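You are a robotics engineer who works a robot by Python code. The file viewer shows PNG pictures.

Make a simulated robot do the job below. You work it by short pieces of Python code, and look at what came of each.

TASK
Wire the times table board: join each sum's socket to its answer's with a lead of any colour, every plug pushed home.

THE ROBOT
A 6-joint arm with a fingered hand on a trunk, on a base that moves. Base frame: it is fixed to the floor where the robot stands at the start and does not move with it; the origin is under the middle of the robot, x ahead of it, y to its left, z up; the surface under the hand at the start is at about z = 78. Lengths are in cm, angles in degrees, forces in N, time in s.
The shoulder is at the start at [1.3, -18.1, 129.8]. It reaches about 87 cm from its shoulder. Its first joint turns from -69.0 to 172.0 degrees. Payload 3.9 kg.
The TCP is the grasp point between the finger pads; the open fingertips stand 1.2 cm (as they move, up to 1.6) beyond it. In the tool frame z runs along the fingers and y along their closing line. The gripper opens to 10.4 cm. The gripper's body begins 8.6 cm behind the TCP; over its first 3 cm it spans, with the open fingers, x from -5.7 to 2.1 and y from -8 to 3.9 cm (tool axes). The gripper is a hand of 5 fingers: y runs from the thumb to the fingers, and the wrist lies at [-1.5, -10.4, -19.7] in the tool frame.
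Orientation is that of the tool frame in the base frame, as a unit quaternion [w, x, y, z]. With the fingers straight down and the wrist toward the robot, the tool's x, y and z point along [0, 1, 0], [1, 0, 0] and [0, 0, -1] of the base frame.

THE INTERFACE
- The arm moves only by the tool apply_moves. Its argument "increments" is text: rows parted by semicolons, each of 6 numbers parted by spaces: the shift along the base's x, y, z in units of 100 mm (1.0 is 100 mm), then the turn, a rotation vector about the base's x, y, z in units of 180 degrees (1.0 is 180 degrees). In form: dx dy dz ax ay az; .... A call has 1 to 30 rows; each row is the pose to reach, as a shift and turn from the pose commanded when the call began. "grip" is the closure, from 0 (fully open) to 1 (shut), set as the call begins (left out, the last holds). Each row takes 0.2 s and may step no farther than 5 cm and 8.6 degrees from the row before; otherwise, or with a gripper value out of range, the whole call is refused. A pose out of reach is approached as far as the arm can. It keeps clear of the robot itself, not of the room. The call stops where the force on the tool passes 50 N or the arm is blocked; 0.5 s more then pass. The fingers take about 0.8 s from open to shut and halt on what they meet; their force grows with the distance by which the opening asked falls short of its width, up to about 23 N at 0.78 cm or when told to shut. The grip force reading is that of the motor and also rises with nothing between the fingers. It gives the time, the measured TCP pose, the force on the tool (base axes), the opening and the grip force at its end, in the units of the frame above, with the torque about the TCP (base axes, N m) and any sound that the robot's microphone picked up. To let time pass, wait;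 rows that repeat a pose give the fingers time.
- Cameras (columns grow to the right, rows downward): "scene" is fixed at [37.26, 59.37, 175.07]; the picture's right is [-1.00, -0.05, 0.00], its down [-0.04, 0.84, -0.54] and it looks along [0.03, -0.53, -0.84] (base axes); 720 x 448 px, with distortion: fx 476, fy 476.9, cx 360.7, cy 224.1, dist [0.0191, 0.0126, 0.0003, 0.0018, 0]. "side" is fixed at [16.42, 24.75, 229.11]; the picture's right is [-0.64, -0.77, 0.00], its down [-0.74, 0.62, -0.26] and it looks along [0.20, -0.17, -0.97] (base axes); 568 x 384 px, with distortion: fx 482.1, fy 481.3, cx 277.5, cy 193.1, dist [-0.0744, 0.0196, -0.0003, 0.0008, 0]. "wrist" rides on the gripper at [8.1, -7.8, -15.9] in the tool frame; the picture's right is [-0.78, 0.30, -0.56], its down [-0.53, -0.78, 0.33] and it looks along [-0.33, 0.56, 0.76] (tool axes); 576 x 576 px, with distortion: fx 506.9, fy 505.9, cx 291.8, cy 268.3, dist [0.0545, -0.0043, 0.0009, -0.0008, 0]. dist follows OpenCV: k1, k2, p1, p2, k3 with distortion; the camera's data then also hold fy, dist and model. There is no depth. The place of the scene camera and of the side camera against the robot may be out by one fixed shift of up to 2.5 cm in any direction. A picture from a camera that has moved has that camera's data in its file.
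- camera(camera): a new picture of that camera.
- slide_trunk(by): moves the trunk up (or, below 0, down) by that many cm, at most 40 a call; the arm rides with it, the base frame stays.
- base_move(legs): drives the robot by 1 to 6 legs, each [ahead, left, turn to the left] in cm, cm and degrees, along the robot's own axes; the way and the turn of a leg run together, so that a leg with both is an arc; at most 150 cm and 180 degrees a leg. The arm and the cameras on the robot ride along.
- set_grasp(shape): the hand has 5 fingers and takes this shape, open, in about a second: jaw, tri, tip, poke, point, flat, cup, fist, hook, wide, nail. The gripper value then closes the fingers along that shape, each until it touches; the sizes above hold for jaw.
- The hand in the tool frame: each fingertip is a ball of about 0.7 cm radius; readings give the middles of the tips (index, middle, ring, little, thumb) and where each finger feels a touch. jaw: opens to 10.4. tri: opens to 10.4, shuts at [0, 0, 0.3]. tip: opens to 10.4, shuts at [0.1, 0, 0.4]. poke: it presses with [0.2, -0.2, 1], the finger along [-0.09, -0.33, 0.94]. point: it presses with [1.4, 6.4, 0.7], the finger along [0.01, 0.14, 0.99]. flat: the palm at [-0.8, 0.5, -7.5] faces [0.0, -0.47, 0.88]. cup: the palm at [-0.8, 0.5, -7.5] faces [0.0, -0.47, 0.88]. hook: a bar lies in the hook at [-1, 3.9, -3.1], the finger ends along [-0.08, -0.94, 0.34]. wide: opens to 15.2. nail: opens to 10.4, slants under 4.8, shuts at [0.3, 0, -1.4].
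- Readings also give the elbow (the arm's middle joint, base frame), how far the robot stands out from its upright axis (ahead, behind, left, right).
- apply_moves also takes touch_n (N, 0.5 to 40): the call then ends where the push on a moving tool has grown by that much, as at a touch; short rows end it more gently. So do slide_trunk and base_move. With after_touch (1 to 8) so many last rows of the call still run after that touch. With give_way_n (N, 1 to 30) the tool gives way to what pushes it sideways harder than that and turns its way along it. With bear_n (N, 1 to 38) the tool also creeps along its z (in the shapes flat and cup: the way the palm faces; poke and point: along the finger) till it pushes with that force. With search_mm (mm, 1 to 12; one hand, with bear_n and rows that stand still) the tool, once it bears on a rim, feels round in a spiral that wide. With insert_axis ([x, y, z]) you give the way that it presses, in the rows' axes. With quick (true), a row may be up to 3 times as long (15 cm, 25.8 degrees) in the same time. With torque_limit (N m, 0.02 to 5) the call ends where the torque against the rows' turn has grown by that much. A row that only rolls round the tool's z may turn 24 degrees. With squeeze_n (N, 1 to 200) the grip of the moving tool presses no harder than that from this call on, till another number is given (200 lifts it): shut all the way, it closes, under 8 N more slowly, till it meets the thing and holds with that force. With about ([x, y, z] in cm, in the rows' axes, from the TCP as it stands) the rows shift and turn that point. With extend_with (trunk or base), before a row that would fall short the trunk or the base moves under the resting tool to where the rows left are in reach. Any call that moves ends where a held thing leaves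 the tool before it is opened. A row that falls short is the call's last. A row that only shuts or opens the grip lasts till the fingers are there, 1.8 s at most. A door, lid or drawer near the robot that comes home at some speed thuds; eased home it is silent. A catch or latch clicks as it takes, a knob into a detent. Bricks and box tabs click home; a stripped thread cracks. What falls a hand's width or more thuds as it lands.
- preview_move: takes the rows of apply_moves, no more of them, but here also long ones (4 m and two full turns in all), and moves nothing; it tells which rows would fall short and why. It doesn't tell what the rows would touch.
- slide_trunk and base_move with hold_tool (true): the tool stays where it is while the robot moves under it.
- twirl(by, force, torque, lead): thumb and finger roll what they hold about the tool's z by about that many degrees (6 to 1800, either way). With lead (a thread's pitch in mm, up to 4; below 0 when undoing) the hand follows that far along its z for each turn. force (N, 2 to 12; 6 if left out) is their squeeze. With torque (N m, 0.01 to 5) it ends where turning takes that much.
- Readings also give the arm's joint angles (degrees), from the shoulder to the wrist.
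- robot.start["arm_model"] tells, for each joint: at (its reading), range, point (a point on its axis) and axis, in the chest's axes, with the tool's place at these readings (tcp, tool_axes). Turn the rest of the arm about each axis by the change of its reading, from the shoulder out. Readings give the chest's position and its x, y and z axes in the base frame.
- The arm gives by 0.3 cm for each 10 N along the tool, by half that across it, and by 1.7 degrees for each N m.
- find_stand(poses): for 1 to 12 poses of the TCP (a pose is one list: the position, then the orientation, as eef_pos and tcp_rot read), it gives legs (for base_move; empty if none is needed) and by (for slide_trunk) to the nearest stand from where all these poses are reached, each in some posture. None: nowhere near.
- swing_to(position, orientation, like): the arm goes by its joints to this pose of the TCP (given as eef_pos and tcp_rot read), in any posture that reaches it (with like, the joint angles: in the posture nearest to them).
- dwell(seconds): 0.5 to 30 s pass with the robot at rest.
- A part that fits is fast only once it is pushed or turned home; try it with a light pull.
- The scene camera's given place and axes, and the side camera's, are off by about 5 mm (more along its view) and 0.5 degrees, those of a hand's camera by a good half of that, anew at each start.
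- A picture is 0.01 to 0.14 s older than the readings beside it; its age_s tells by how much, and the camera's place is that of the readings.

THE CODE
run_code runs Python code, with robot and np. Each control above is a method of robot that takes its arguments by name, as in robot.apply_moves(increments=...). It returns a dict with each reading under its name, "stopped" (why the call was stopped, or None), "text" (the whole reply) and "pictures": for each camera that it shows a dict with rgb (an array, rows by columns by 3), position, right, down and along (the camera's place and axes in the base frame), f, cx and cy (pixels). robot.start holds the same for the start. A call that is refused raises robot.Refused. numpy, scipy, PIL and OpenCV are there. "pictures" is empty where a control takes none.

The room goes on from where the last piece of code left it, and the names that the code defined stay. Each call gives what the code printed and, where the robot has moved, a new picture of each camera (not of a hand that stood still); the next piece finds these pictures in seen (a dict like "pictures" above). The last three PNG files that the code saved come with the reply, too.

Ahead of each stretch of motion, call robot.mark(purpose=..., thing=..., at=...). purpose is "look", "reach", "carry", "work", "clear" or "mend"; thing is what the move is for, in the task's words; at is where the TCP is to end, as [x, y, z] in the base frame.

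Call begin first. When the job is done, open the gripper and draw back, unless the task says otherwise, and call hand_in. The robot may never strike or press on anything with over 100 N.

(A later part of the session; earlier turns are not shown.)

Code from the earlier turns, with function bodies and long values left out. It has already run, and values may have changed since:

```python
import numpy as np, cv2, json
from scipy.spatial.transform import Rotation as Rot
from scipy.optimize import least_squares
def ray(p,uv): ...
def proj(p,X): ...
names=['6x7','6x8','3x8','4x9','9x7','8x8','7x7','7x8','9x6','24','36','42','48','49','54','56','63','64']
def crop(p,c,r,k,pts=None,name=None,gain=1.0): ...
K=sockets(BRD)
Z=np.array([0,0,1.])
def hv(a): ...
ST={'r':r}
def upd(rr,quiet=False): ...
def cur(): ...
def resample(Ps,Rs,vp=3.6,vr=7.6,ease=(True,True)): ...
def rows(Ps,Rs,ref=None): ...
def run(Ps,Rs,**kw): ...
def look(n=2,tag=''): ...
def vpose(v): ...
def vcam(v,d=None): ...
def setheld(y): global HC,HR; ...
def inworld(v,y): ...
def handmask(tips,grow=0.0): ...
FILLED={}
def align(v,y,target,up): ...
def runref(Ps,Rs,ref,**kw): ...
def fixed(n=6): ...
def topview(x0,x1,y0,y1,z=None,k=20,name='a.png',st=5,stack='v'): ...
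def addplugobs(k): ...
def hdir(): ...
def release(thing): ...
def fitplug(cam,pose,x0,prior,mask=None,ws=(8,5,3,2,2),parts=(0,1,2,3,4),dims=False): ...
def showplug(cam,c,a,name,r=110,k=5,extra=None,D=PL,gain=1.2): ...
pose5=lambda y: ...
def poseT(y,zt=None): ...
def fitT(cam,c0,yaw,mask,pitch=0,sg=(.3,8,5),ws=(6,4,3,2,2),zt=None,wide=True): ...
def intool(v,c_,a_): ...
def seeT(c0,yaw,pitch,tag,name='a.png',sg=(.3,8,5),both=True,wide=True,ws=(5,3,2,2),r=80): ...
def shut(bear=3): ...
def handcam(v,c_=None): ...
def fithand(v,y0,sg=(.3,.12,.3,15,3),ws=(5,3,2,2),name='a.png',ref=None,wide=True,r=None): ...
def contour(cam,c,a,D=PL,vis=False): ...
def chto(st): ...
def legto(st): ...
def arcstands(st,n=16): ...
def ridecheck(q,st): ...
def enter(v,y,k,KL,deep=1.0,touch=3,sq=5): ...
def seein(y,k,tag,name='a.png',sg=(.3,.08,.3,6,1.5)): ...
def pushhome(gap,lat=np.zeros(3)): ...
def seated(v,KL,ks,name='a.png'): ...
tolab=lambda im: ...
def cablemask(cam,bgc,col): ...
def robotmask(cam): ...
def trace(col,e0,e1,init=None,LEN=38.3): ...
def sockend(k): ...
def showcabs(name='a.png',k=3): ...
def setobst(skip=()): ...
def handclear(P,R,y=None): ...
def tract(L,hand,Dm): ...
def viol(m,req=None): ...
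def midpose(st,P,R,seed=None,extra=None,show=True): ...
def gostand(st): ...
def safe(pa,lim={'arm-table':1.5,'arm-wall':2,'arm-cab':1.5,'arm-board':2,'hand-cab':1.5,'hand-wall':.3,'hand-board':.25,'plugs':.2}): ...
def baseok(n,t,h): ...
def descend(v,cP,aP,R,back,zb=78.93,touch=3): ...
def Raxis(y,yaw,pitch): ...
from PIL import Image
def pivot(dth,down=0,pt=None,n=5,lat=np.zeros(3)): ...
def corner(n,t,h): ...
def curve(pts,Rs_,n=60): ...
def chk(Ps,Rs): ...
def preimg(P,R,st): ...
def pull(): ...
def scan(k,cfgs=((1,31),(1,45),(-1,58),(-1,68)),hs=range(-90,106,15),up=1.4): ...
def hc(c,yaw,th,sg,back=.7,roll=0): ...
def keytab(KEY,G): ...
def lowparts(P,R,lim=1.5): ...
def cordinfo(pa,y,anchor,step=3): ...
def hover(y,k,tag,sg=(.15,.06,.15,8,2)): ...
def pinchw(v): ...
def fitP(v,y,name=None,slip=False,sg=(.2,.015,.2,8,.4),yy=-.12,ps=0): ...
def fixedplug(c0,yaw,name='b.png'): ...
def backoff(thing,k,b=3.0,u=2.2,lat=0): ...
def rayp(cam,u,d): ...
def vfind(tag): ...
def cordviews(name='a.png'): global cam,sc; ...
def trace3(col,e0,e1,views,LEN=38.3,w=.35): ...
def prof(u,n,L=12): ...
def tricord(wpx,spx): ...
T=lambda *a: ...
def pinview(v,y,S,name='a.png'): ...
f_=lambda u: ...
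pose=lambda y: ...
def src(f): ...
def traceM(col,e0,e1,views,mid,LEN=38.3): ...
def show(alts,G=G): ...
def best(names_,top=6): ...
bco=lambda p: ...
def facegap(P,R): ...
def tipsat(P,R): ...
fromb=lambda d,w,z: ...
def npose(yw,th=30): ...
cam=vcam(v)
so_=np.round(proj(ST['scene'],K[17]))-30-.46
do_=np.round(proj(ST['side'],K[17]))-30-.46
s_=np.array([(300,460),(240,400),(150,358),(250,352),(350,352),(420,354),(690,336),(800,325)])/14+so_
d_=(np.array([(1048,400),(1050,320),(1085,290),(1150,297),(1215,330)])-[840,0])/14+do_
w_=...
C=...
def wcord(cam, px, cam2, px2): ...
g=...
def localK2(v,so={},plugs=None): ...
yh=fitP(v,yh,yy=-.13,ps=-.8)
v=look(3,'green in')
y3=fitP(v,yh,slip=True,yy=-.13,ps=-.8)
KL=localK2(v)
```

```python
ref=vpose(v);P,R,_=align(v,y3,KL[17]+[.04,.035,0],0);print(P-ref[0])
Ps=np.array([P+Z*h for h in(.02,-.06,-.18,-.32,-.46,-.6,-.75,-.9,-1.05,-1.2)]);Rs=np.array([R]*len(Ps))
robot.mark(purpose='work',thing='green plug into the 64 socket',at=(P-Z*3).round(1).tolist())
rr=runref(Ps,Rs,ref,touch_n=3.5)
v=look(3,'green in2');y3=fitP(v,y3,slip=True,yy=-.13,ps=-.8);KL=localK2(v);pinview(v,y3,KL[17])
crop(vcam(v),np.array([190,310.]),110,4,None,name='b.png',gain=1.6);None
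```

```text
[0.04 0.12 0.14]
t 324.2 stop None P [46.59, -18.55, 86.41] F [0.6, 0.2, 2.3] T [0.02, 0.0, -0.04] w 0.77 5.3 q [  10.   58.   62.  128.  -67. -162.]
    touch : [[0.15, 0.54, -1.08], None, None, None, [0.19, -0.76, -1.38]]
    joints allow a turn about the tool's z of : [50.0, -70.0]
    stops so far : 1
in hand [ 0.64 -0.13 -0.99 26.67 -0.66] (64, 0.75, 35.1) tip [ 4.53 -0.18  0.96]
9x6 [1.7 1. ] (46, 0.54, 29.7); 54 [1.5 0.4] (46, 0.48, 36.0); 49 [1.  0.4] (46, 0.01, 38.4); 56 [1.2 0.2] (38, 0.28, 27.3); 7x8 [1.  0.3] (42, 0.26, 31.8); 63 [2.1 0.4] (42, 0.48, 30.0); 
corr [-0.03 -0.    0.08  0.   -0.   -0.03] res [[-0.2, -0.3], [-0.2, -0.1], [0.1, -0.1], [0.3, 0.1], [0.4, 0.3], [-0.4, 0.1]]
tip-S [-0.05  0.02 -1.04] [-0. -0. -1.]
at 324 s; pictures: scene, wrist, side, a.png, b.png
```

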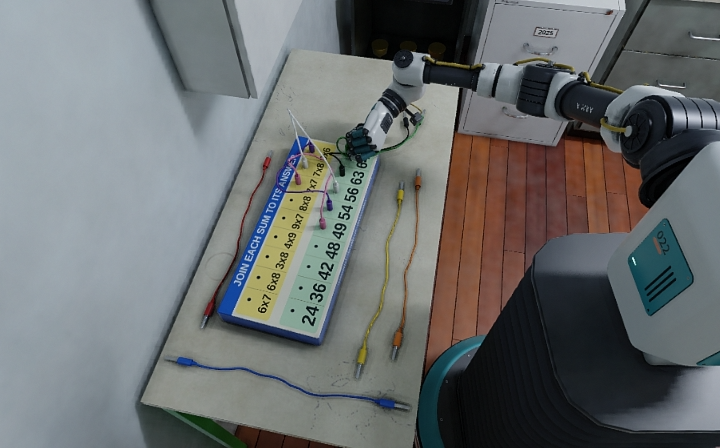

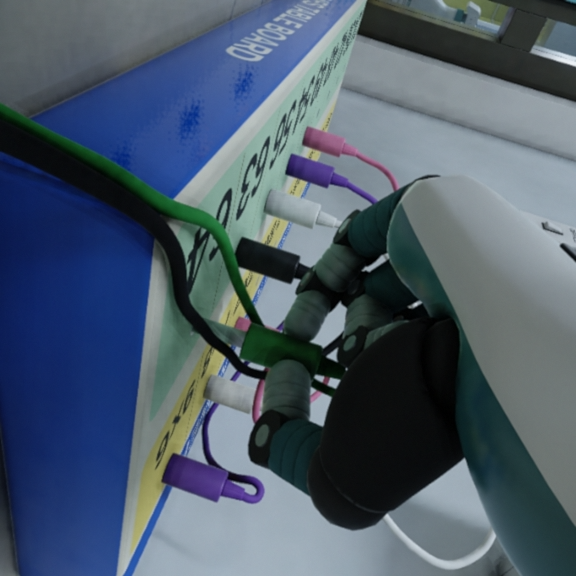

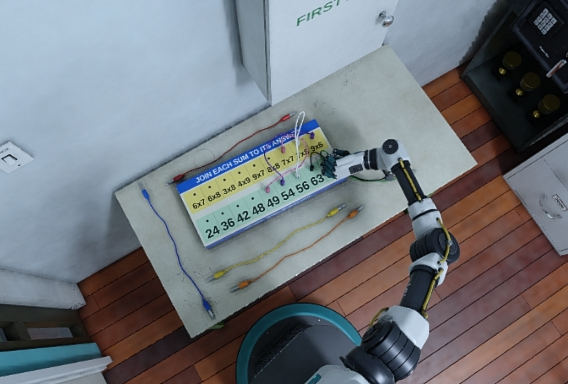

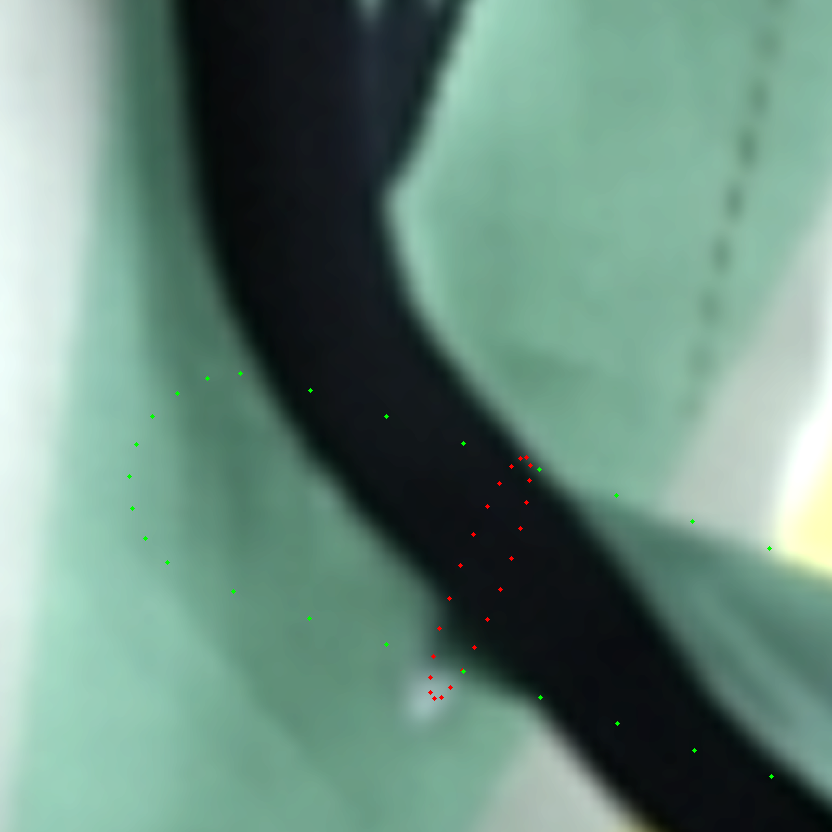

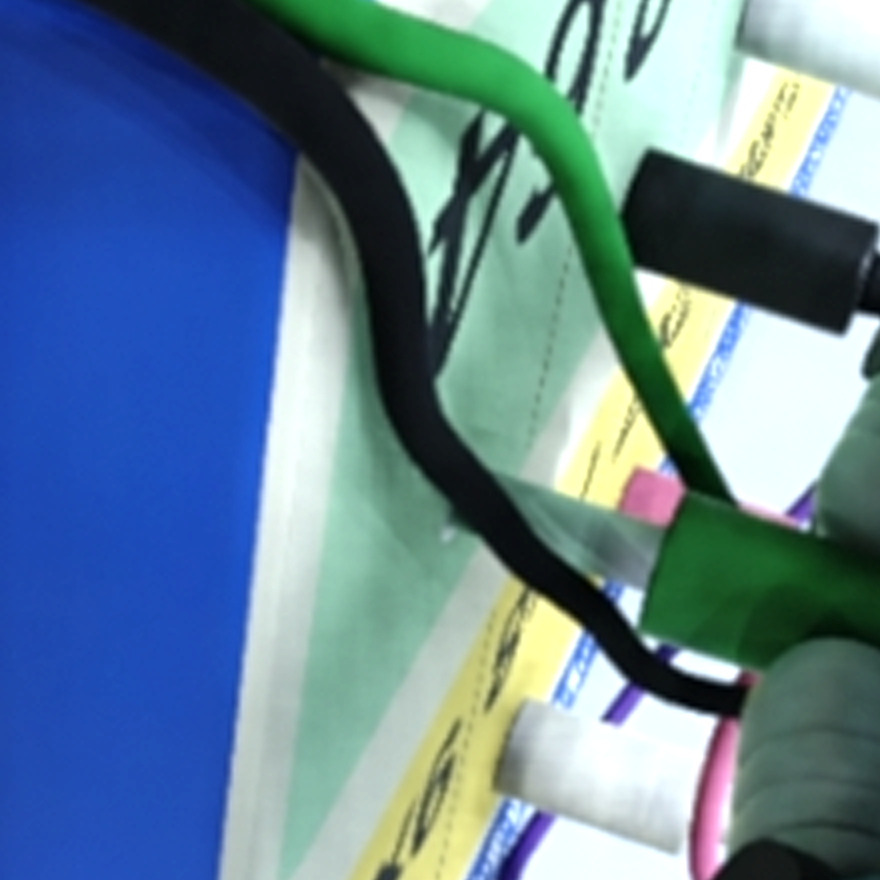

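```python
Pa,Ra=cur();v_prev=v
rr=run(np.array([Pa-Z*h for h in(.2,.45,.7,.95,1.15)]),np.array([Ra]*5),touch_n=7,squeeze_n=10)
v=look(3,'green in3');y3=fitP(v,y3,slip=True,yy=-.13,ps=-.8);cw,aw=inworld(v,y3);print('gap',(cw+aw*1.35)[2]-K[17][2])
crop(vcam(v),np.array([235,330.]),75,6,None,name='b.png',gain=2);None
```

```text
t 325.6 stop None P [46.53, -18.6, 85.47] F [-0.1, -1.4, 6.7] T [-0.03, 0.07, -0.03] w 0.74 9.9 q [  11.   56.   60.  126.  -68. -163.]
    touch : [[0.15, 0.47, -1.07], None, None, None, [0.15, -0.8, -1.16]]
    joints allow a turn about the tool's z of : [50.0, -60.0]
    stops so far : 1
in hand [ 0.46 -0.13 -1.04 28.44 -0.77] (59, 0.72, 31.8) tip [ 4.29 -0.19  1.03]
gap 1.1980417576967
at 326 s; pictures: scene, wrist, side, b.png
```

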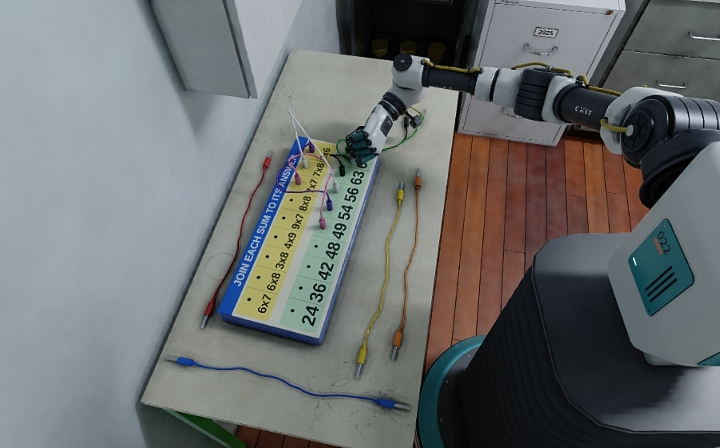

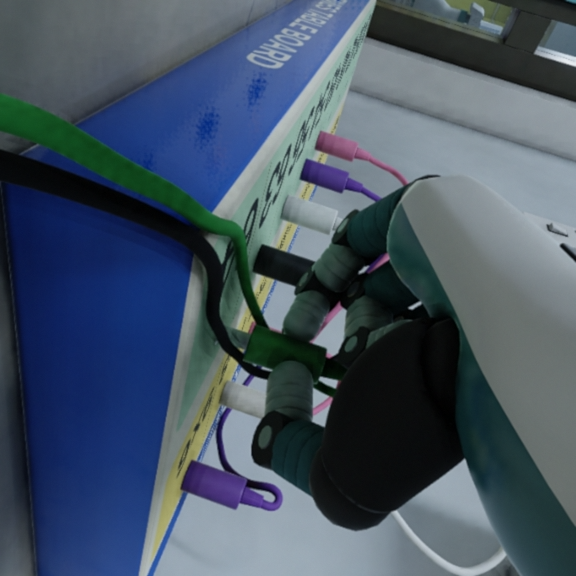

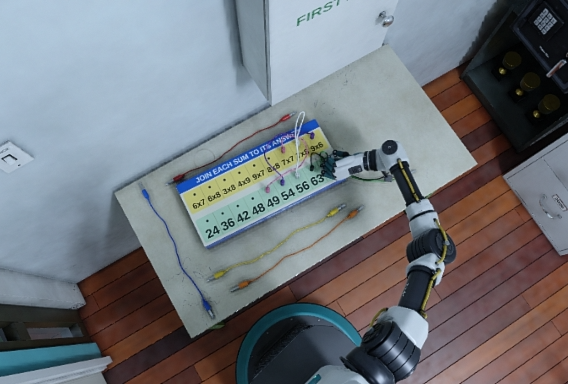

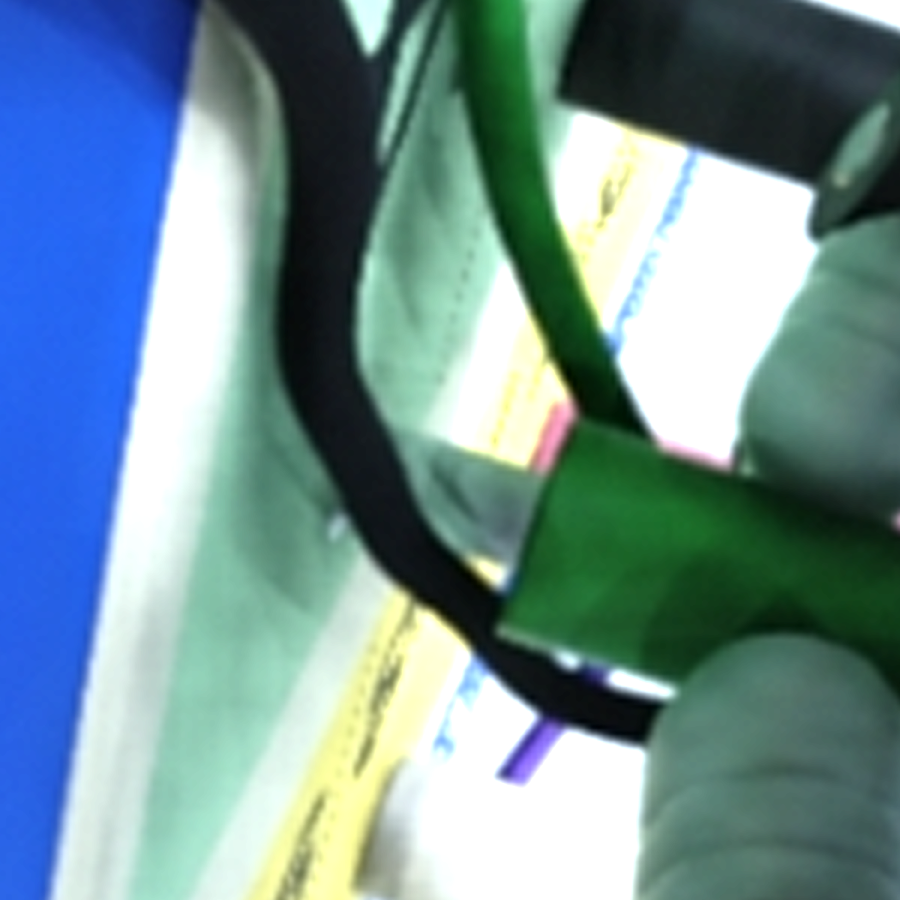

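```python
Pa,Ra=cur();S_=K[17].copy();setheld(None)
robot.mark(purpose='mend',thing='black cord under the green plug: stroke it aside',at=(Pa+[-1.8,-.5,-1.6]).round(1).tolist())
rr=upd(robot.apply_moves(increments=rows([Pa+Z*.25],[Ra]),grip=.81))
v=look(2,'green stands');ref=vpose(v);ti=np.array(rr['fingertips']);th_=ref[0]+ref[1]@ti[4];print('thumb rel',(th_-S_).round(2),'index',(ref[0]+ref[1]@ti[0]-S_).round(2))
z0=th_[2]-S_[2]
way=np.array([th_-S_,[-1.0,(th_-S_)[1]-.15,z0],[-1.85,-1.3,z0-.1],[-1.85,-.2,z0-.4],[-1.8,-.05,1.4],[-1.8,-.15,.85],[-1.7,-.9,.83],[-1.6,-1.9,.85]])
Ps=S_+way-ref[1]@ti[4];Rs=np.array([ref[1]]*len(Ps))
for p in Ps:print(handclear(p,ref[1]).round(1),end=' ')
crop(vcam(v),np.array([235,330.]),75,6,None,name='b.png',gain=2);None
```

```text
t 326.7 stop None P [46.57, -18.46, 85.5] F [0.1, 0.0, -0.1] T [-0.01, -0.02, 0.0] w 2.12 0.0 q [  11.   56.   60.  127.  -68. -163.]
    joints allow a turn about the tool's z of : [50.0, -60.0]
    stops so far : 1
thumb rel [-0.1  -1.76  2.8 ] index [-0.56  1.81  2.79]
[ 5.6 27.4  2.2  1.3  1.2] [ 5.6 28.3  2.2  2.1  1.3] [ 5.5 29.2  2.1  2.6  1.8] [ 5.2 29.4  1.8  2.2  1.4] [ 4.2 29.4  0.8  2.2  0.8] [ 3.7 29.4  0.3  2.2  0.8] [ 3.7 29.1  0.3  2.3  1. ] [ 3.7 28.9  0.3  2.5  0.4]
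at 327 s; pictures: scene, wrist, side, b.png
```

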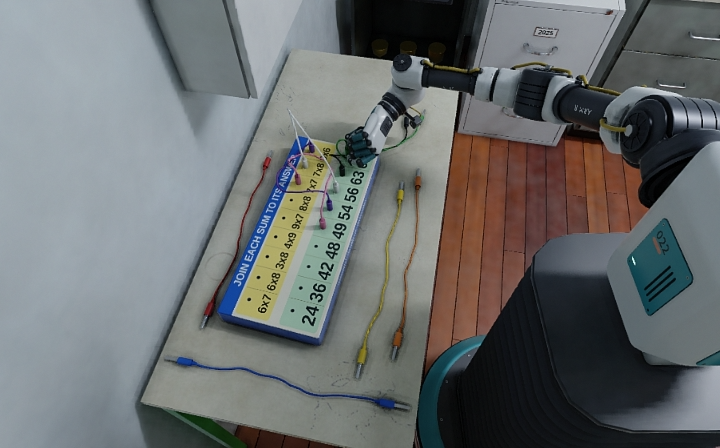

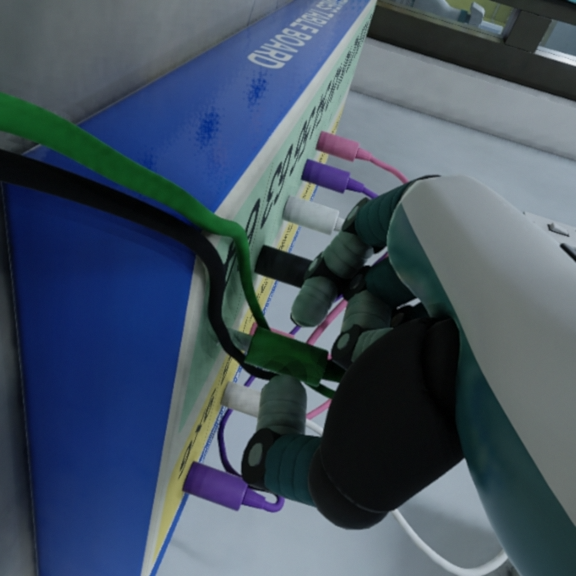

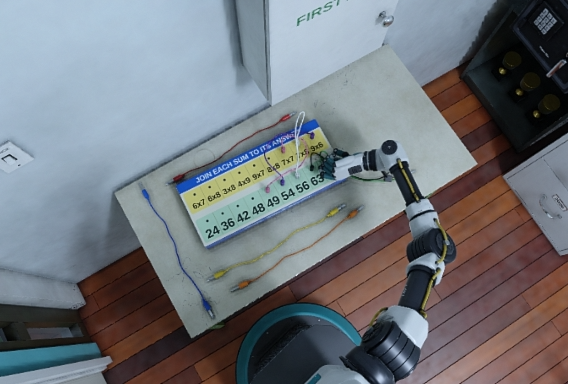

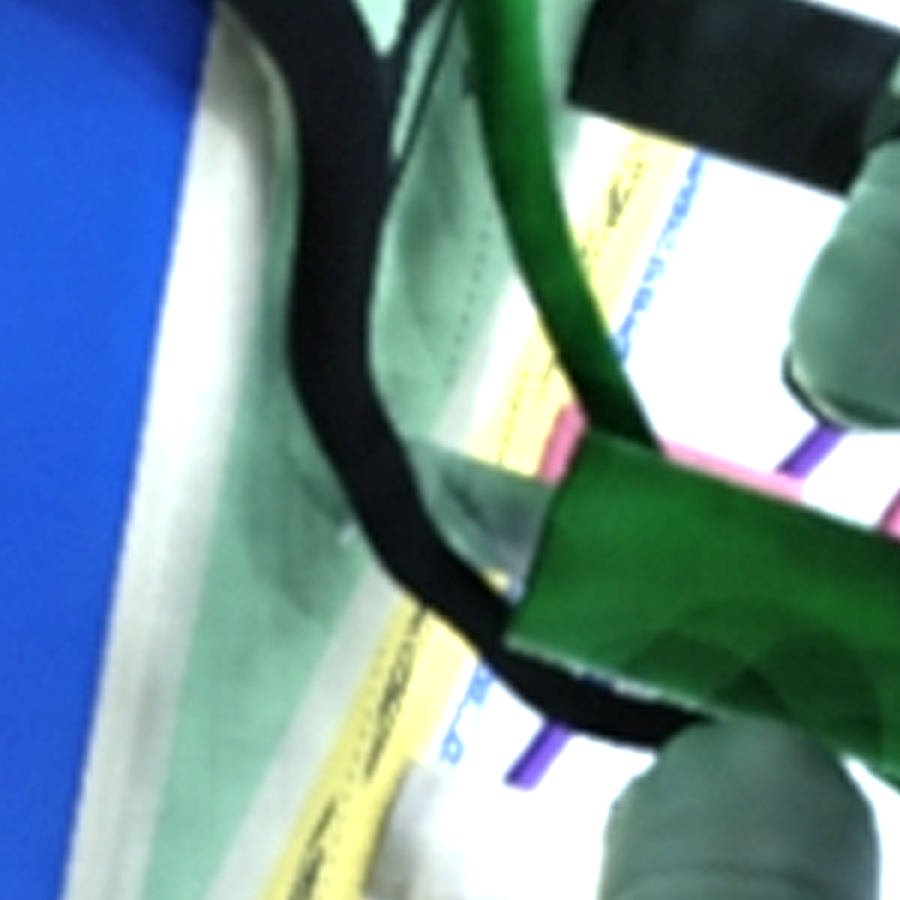

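```python
a=curve(Ps,ref[1],80);pa=resample(*a,vp=.75,ease=(True,True));print(len(pa[0]))
rr=runref(*pa,ref,touch_n=4)
v=look(2,'stroked');print('thumb rel',(vpose(v)[0]+vpose(v)[1]@ti[4]-S_).round(2))
crop(vcam(v),np.array([290,340.]),90,5,None,name='b.png',gain=2)
fixed(6);o1,_=crop(ST['scene'],proj(ST['scene'],K[17]),30,14,proj(ST['scene'],K[17:18]),gain=1.5);o2,_=crop(ST['side'],proj(ST['side'],K[17]),30,14,proj(ST['side'],K[17:18]),gain=1.5)
Image.fromarray(np.hstack([o1,o2])).save('a.png')
```

```text
12
t 330.0 stop None P [44.93, -18.62, 83.43] F [-0.7, 0.6, 0.5] T [0.02, -0.02, 0.0] w 1.94 0.0 q [   9.   56.   58.  128.  -68. -166.]
    joints allow a turn about the tool's z of : [50.0, -40.0]
    stops so far : 1
thumb rel [-1.7  -1.79  0.81]
at 330 s; pictures: scene, wrist, side, b.png, a.png
```

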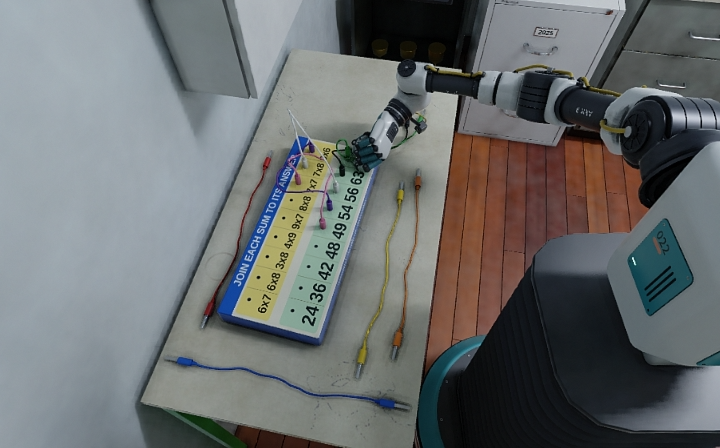

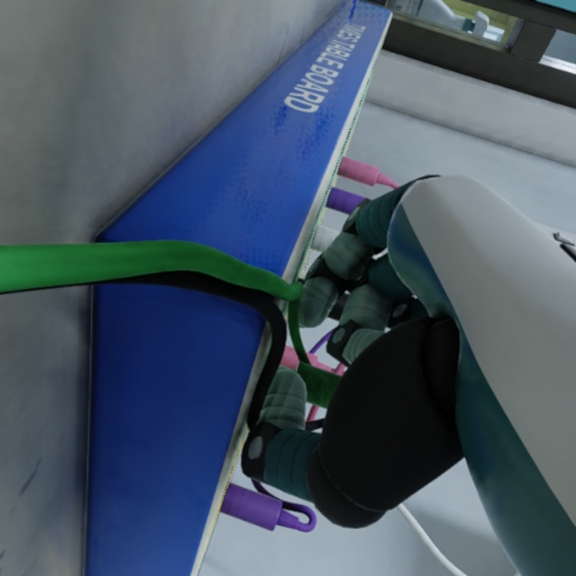

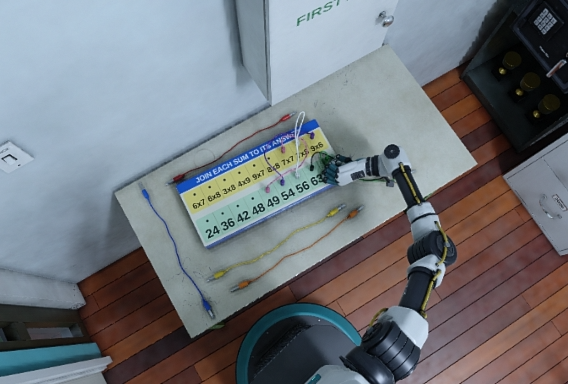

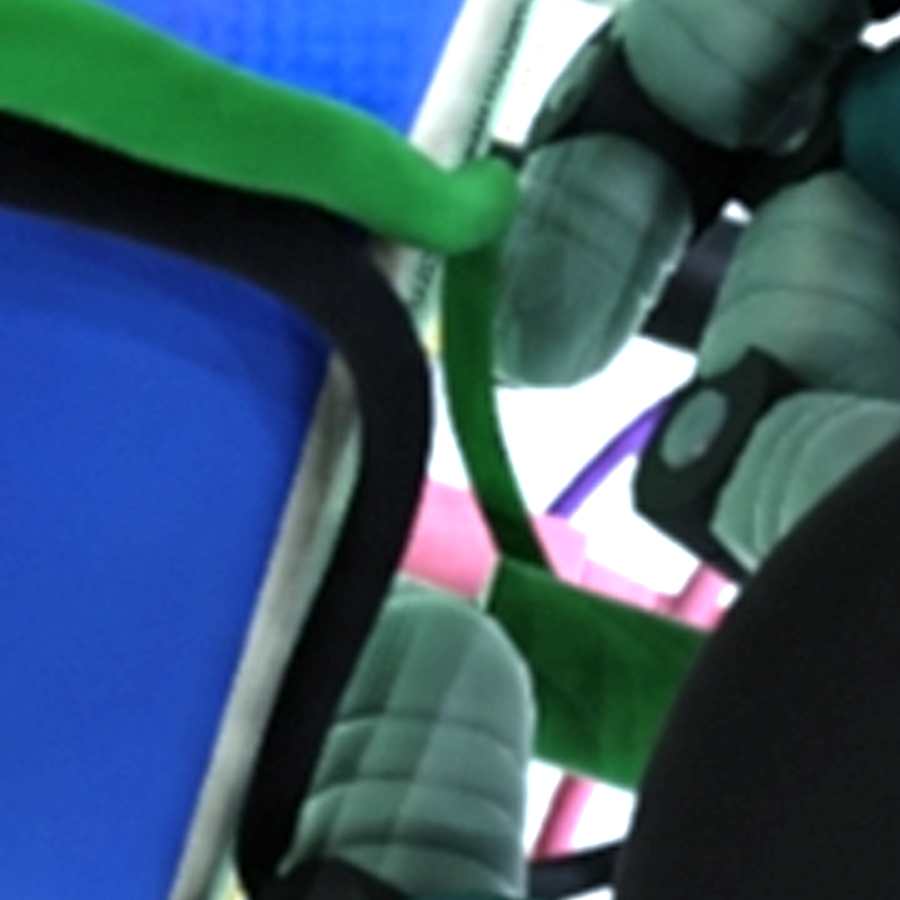

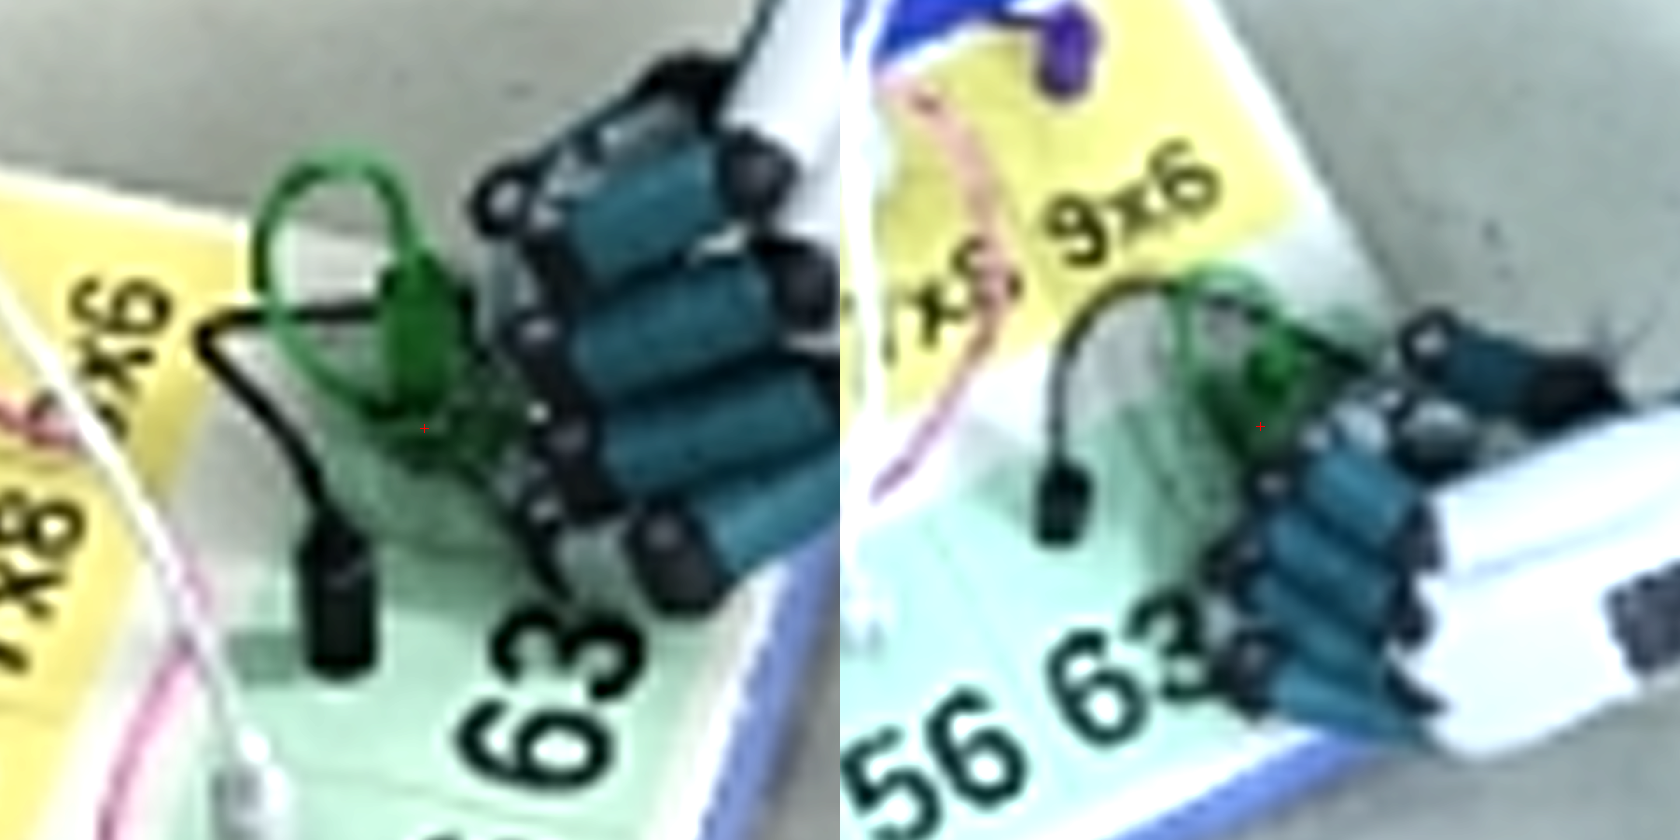

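```python
ref=vpose(v);R=ref[1];hd=hdir()
pt=np.array([.3,-.12,-1.3]);Pg=S_+Z*3.1-R@pt
pa=resample(*curve([ref[0],ref[0]+Z*1.3+hd*.1,Pg-hd*.8,Pg],R),vp=1.0,ease=(True,True))
robot.mark(purpose='reach',thing='green plug in 64: grip it again',at=Pg.round(1).tolist())
rr=runref(*pa,ref,touch_n=4)
v=look(3,'regrip pose');KL=localK2(v);print('tips rel',(vpose(v)[0]+ti[[0,4]]@vpose(v)[1].T-KL[17]).round(2))
crop(vcam(v),np.array([245,340.]),80,6,None,name='b.png',gain=2)
fixed(6);o1,_=crop(ST['scene'],proj(ST['scene'],K[17]),30,14,proj(ST['scene'],K[17:18]),gain=1.5);o2,_=crop(ST['side'],proj(ST['side'],K[17]),30,14,proj(ST['side'],K[17:18]),gain=1.5)
Image.fromarray(np.hstack([o1,o2])).save('a.png')
```

```text
t 332.5 stop None P [46.77, -18.62, 85.88] F [0.8, 0.3, -0.6] T [-0.02, 0.03, 0.01] w 2.03 0.0 q [  12.   56.   60.  126.  -68. -162.]
    joints allow a turn about the tool's z of : [50.0, -60.0]
    stops so far : 1
54 [-1.4  0. ] (46, 0.48, 36.2); 49 [-1.5 -0.2] (46, 0.24, 37.7); 56 [-2.  -0.1] (40, 0.37, 26.5); 7x8 [-2.5  1.2] (29, 0.43, 21.6); 63 [-2.5  0.2] (46, 0.25, 36.9); 
corr [-0.07 -0.1  -0.08  0.    0.05 -0.04] res [[-0.3, -0.1], [0.0, 0.1], [0.0, 0.2], [0.2, -0.4], [0.1, 0.1]]
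tips rel [[-0.24  1.74  3.24]
 [ 0.23 -1.83  3.25]]
at 332 s; pictures: scene, wrist, side, b.png, a.png
```

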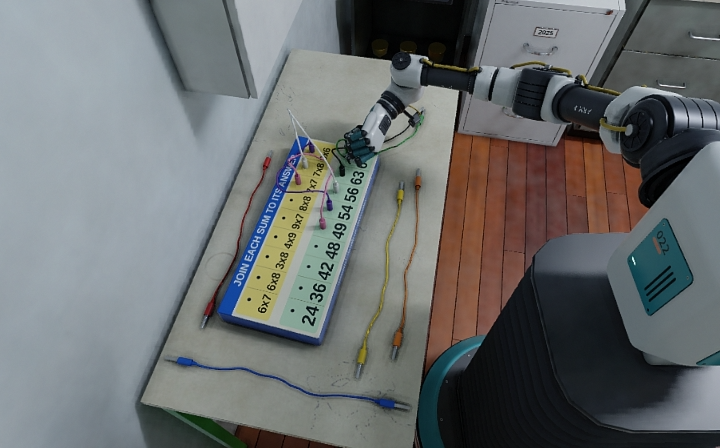

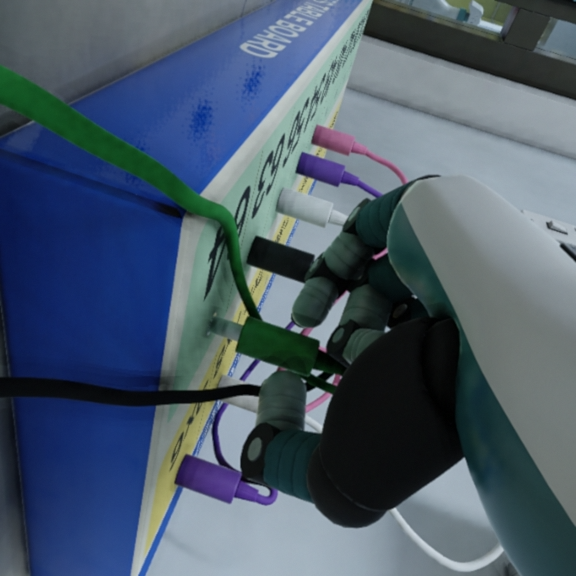

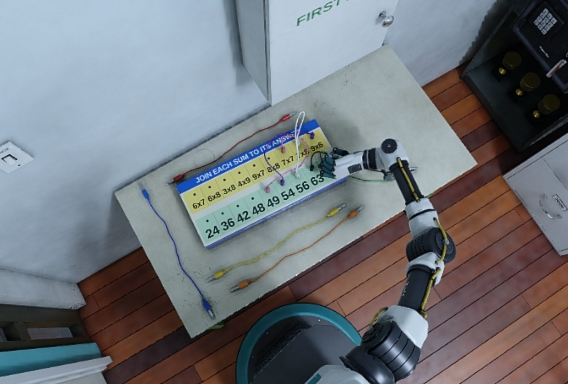

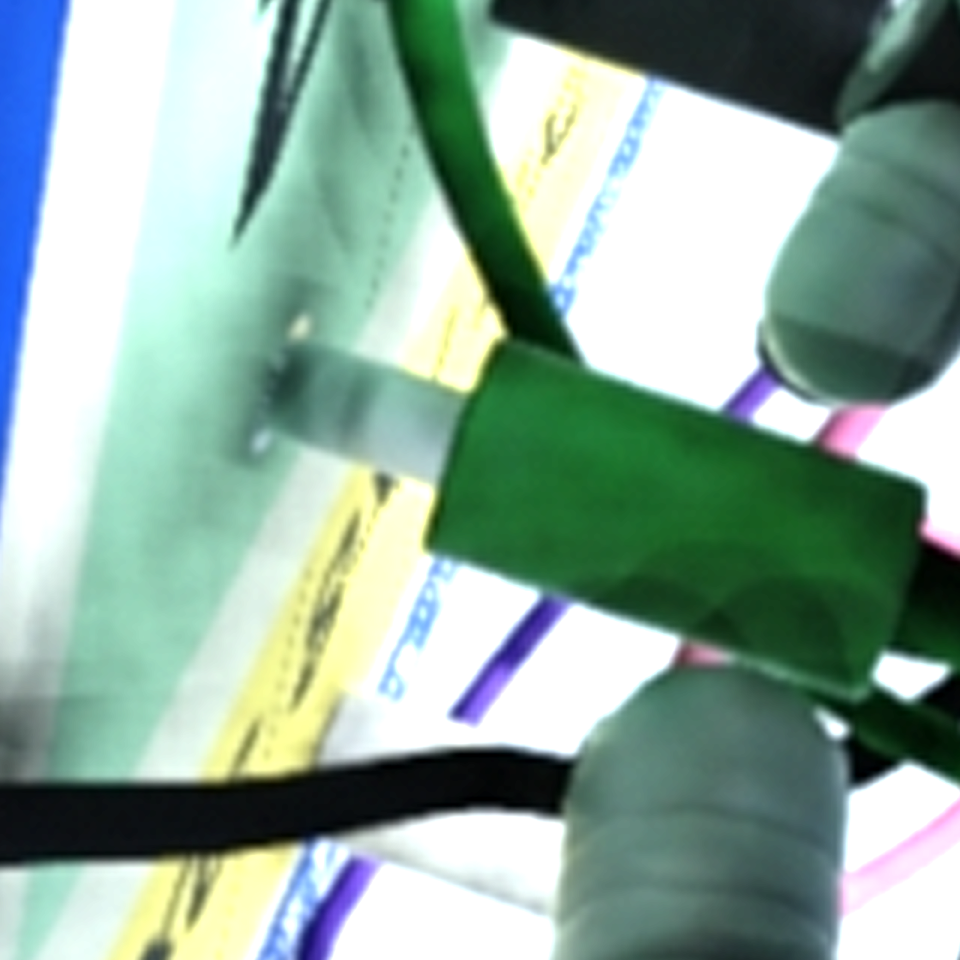

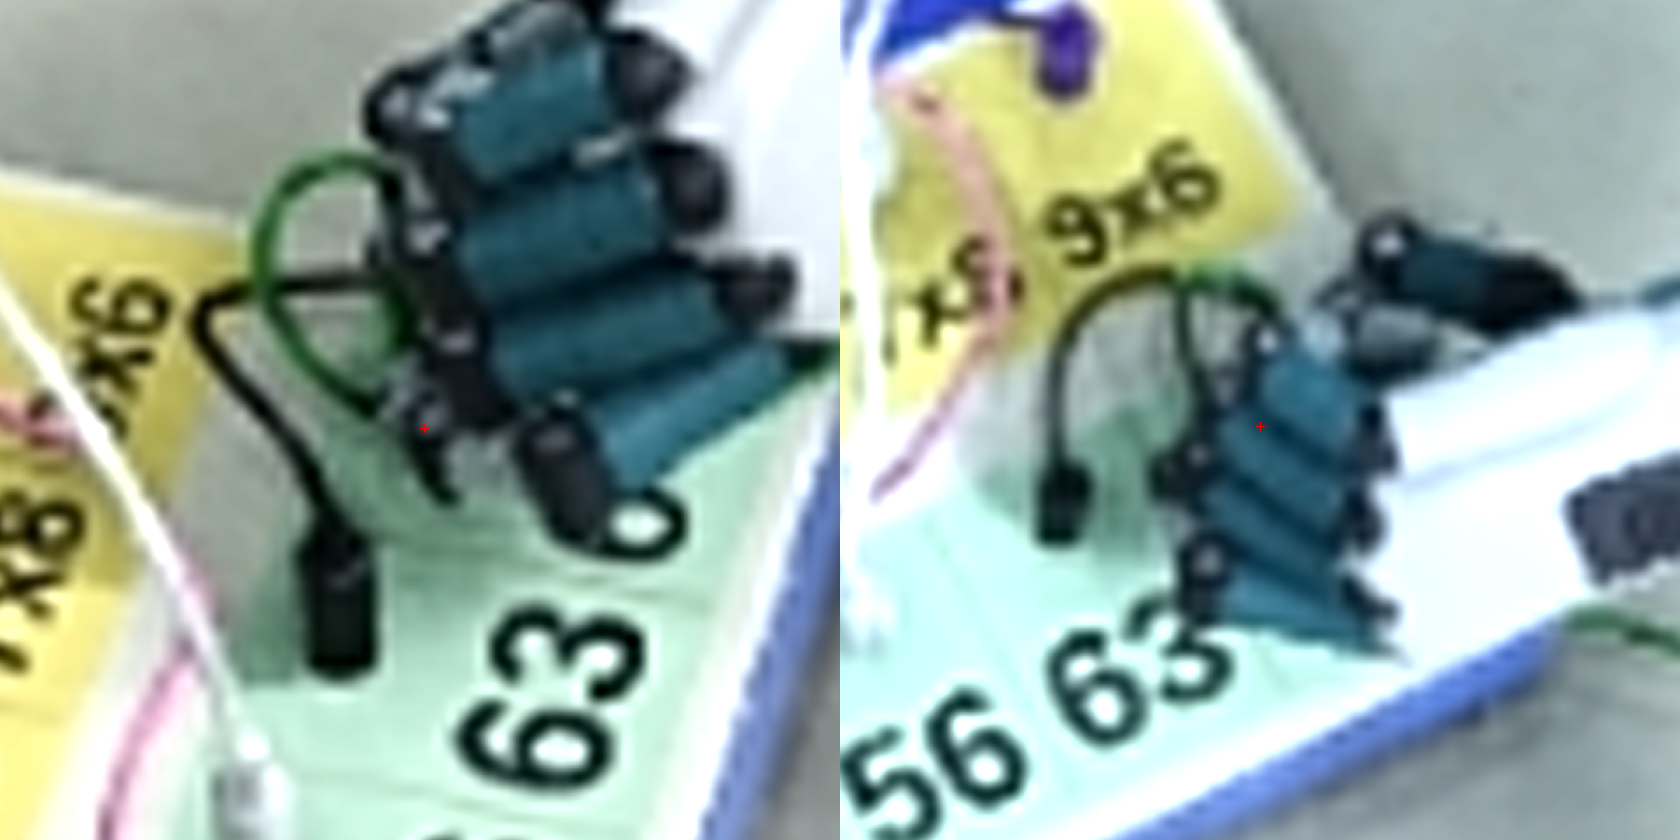

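```python
Pa,Ra=cur()
robot.mark(purpose='work',thing='green plug: push home in 64',at=(Pa-Z*1.3).round(1).tolist())
rr=upd(robot.apply_moves(increments=rows([Pa-Z*.08],[Ra]),grip=1.0,squeeze_n=8));print(rr['fingertips'][0],rr['fingertips'][4])
if rr['grip_width']>.6:
    ok=pushhome(1.1,lat=-.05*hdir())
    v=look(2,'green home');crop(vcam(v),np.array([275,340.]),80,6,None,name='b.png',gain=2)
```

```text
t 333.8 stop None P [46.77, -18.55, 85.79] F [-0.4, -0.6, 0.3] T [-0.01, 0.03, -0.02] w 0.92 8.1 q [  12.   56.   60.  126.  -68. -163.]
    touch : [[0.3, 0.61, -1.4], None, None, None, [0.13, -0.85, -1.35]]
    joints allow a turn about the tool's z of : [50.0, -60.0]
    stops so far : 1
[0.36, 0.99, -1.4] [0.29, -1.39, -1.5]
t 336.5 stop None P [46.8, -18.68, 84.45] F [-0.5, 1.6, 8.7] T [0.03, 0.11, -0.01] w 0.81 19.8 q [  14.   54.   55.  124.  -71. -165.]
    touch : [[0.41, 0.63, -1.19], None, None, None, [0.08, -0.82, -1.33]]
    joints allow a turn about the tool's z of : [60.0, -40.0]
    heard : snap
    stops so far : 1
t 337.2 stop None P [46.78, -18.56, 84.36] F [0.2, 1.0, 10.6] T [0.02, 0.15, -0.01] w 0.81 19.4 q [  15.   54.   55.  124.  -71. -165.]
    touch : [[0.4, 0.58, -1.19], None, None, None, [0.09, -0.83, -1.33]]
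    joints allow a turn about the tool's z of : [60.0, -40.0]
    stops so far : 1
t 337.8 stop None P [46.79, -18.55, 84.24] F [-0.1, 1.3, 14.6] T [0.04, 0.23, -0.03] w 0.82 20.2 q [  15.   54.   54.  123.  -71. -165.]
    touch : [[0.39, 0.61, -1.23], None, None, None, [0.11, -0.89, -1.54]]
    joints allow a turn about the tool's z of : [60.0, -50.0]
    stops so far : 1
pushed 1.55 heard ['snap', None, None]
at 338 s; pictures: scene, wrist, side, b.png
```

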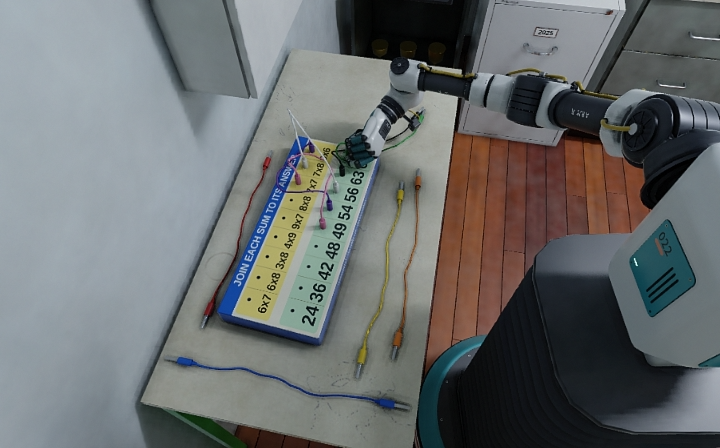

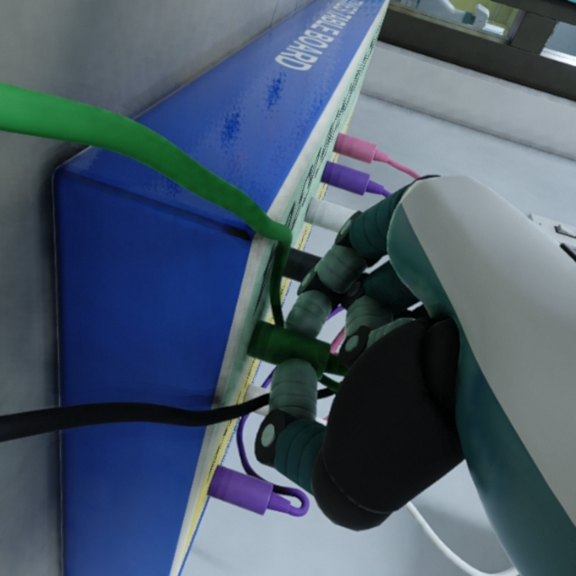

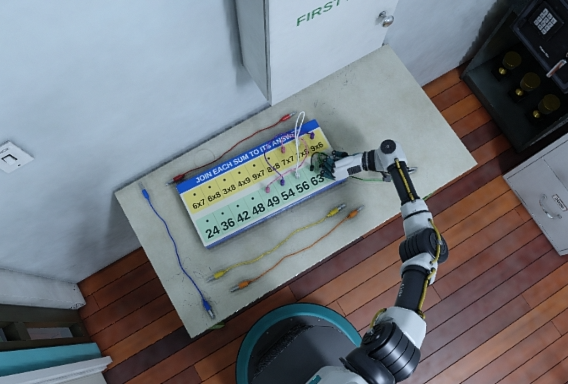

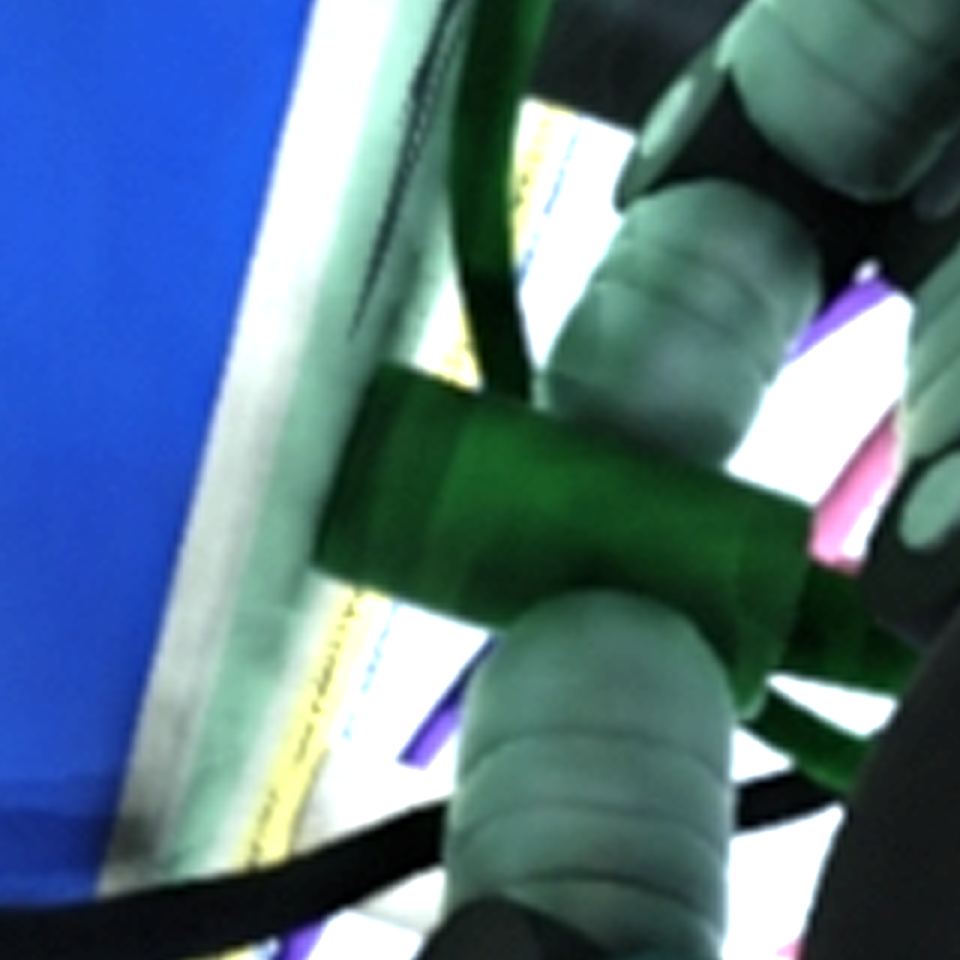

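```python
robot.mark(purpose='work',thing='light pull on the green plug in 64',at=(cur()[0]+Z*.4).round(1).tolist())
rr=pull()
if rr['contact_force'][2]<-1.2:
    FILLED[17]='green';setheld(None);v=backoff('green plug in the 64 socket',17,3.6,2.6)
    fixed();topview(20,52,-48,-8,z=78.4,k=19,st=5,stack='h',name='b.png')
```

```text
t 339.3 stop None P [46.69, -18.78, 84.56] F [-0.6, 1.2, -0.3] T [0.02, -0.12, -0.02] w 0.66 19.7 q [  13.   55.   57.  125.  -70. -164.]
    touch : [[0.5, 0.57, -1.21], None, None, None, [0.3, -0.82, -1.35]]
    joints allow a turn about the tool's z of : [50.0, -60.0]
    stops so far : 1
t 339.9 stop None P [46.84, -18.69, 84.71] F [-0.3, 0.1, -3.4] T [0.0, -0.14, -0.02] w 0.65 20.1 q [  12.   55.   58.  125.  -69. -164.]
    touch : [[0.47, 0.6, -1.27], None, None, None, [0.26, -0.8, -1.39]]
    joints allow a turn about the tool's z of : [50.0, -60.0]
    stops so far : 1
pull moved [ 0.05 -0.14  0.47] F [-0.3, 0.1, -3.4]
t 342.0 stop None P [46.81, -18.54, 84.97] F [0.7, -0.8, -0.1] T [-0.01, 0.02, -0.02] w 2.48 0.1 q [  13.   55.   58.  124.  -69. -163.]
    mean force : [-0.15, 0.24, -1.78]
    joints allow a turn about the tool's z of : [50.0, -60.0]
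    stops so far : 1
t 343.4 stop None P [43.25, -19.18, 87.44] F [0.7, 0.6, -0.6] T [0.0, 0.04, -0.01] w 2.48 0.1 q [  -2.   66.   68.  140.  -63. -166.]
    joints allow a turn about the tool's z of : [30.0, -100.0]
    stops so far : 1
socket px off {}
64 gap [ 0.1   0.02 -0.05] (39, 0.43, 27.2)
at 343 s; pictures: scene, wrist, side, a.png, b.png
```

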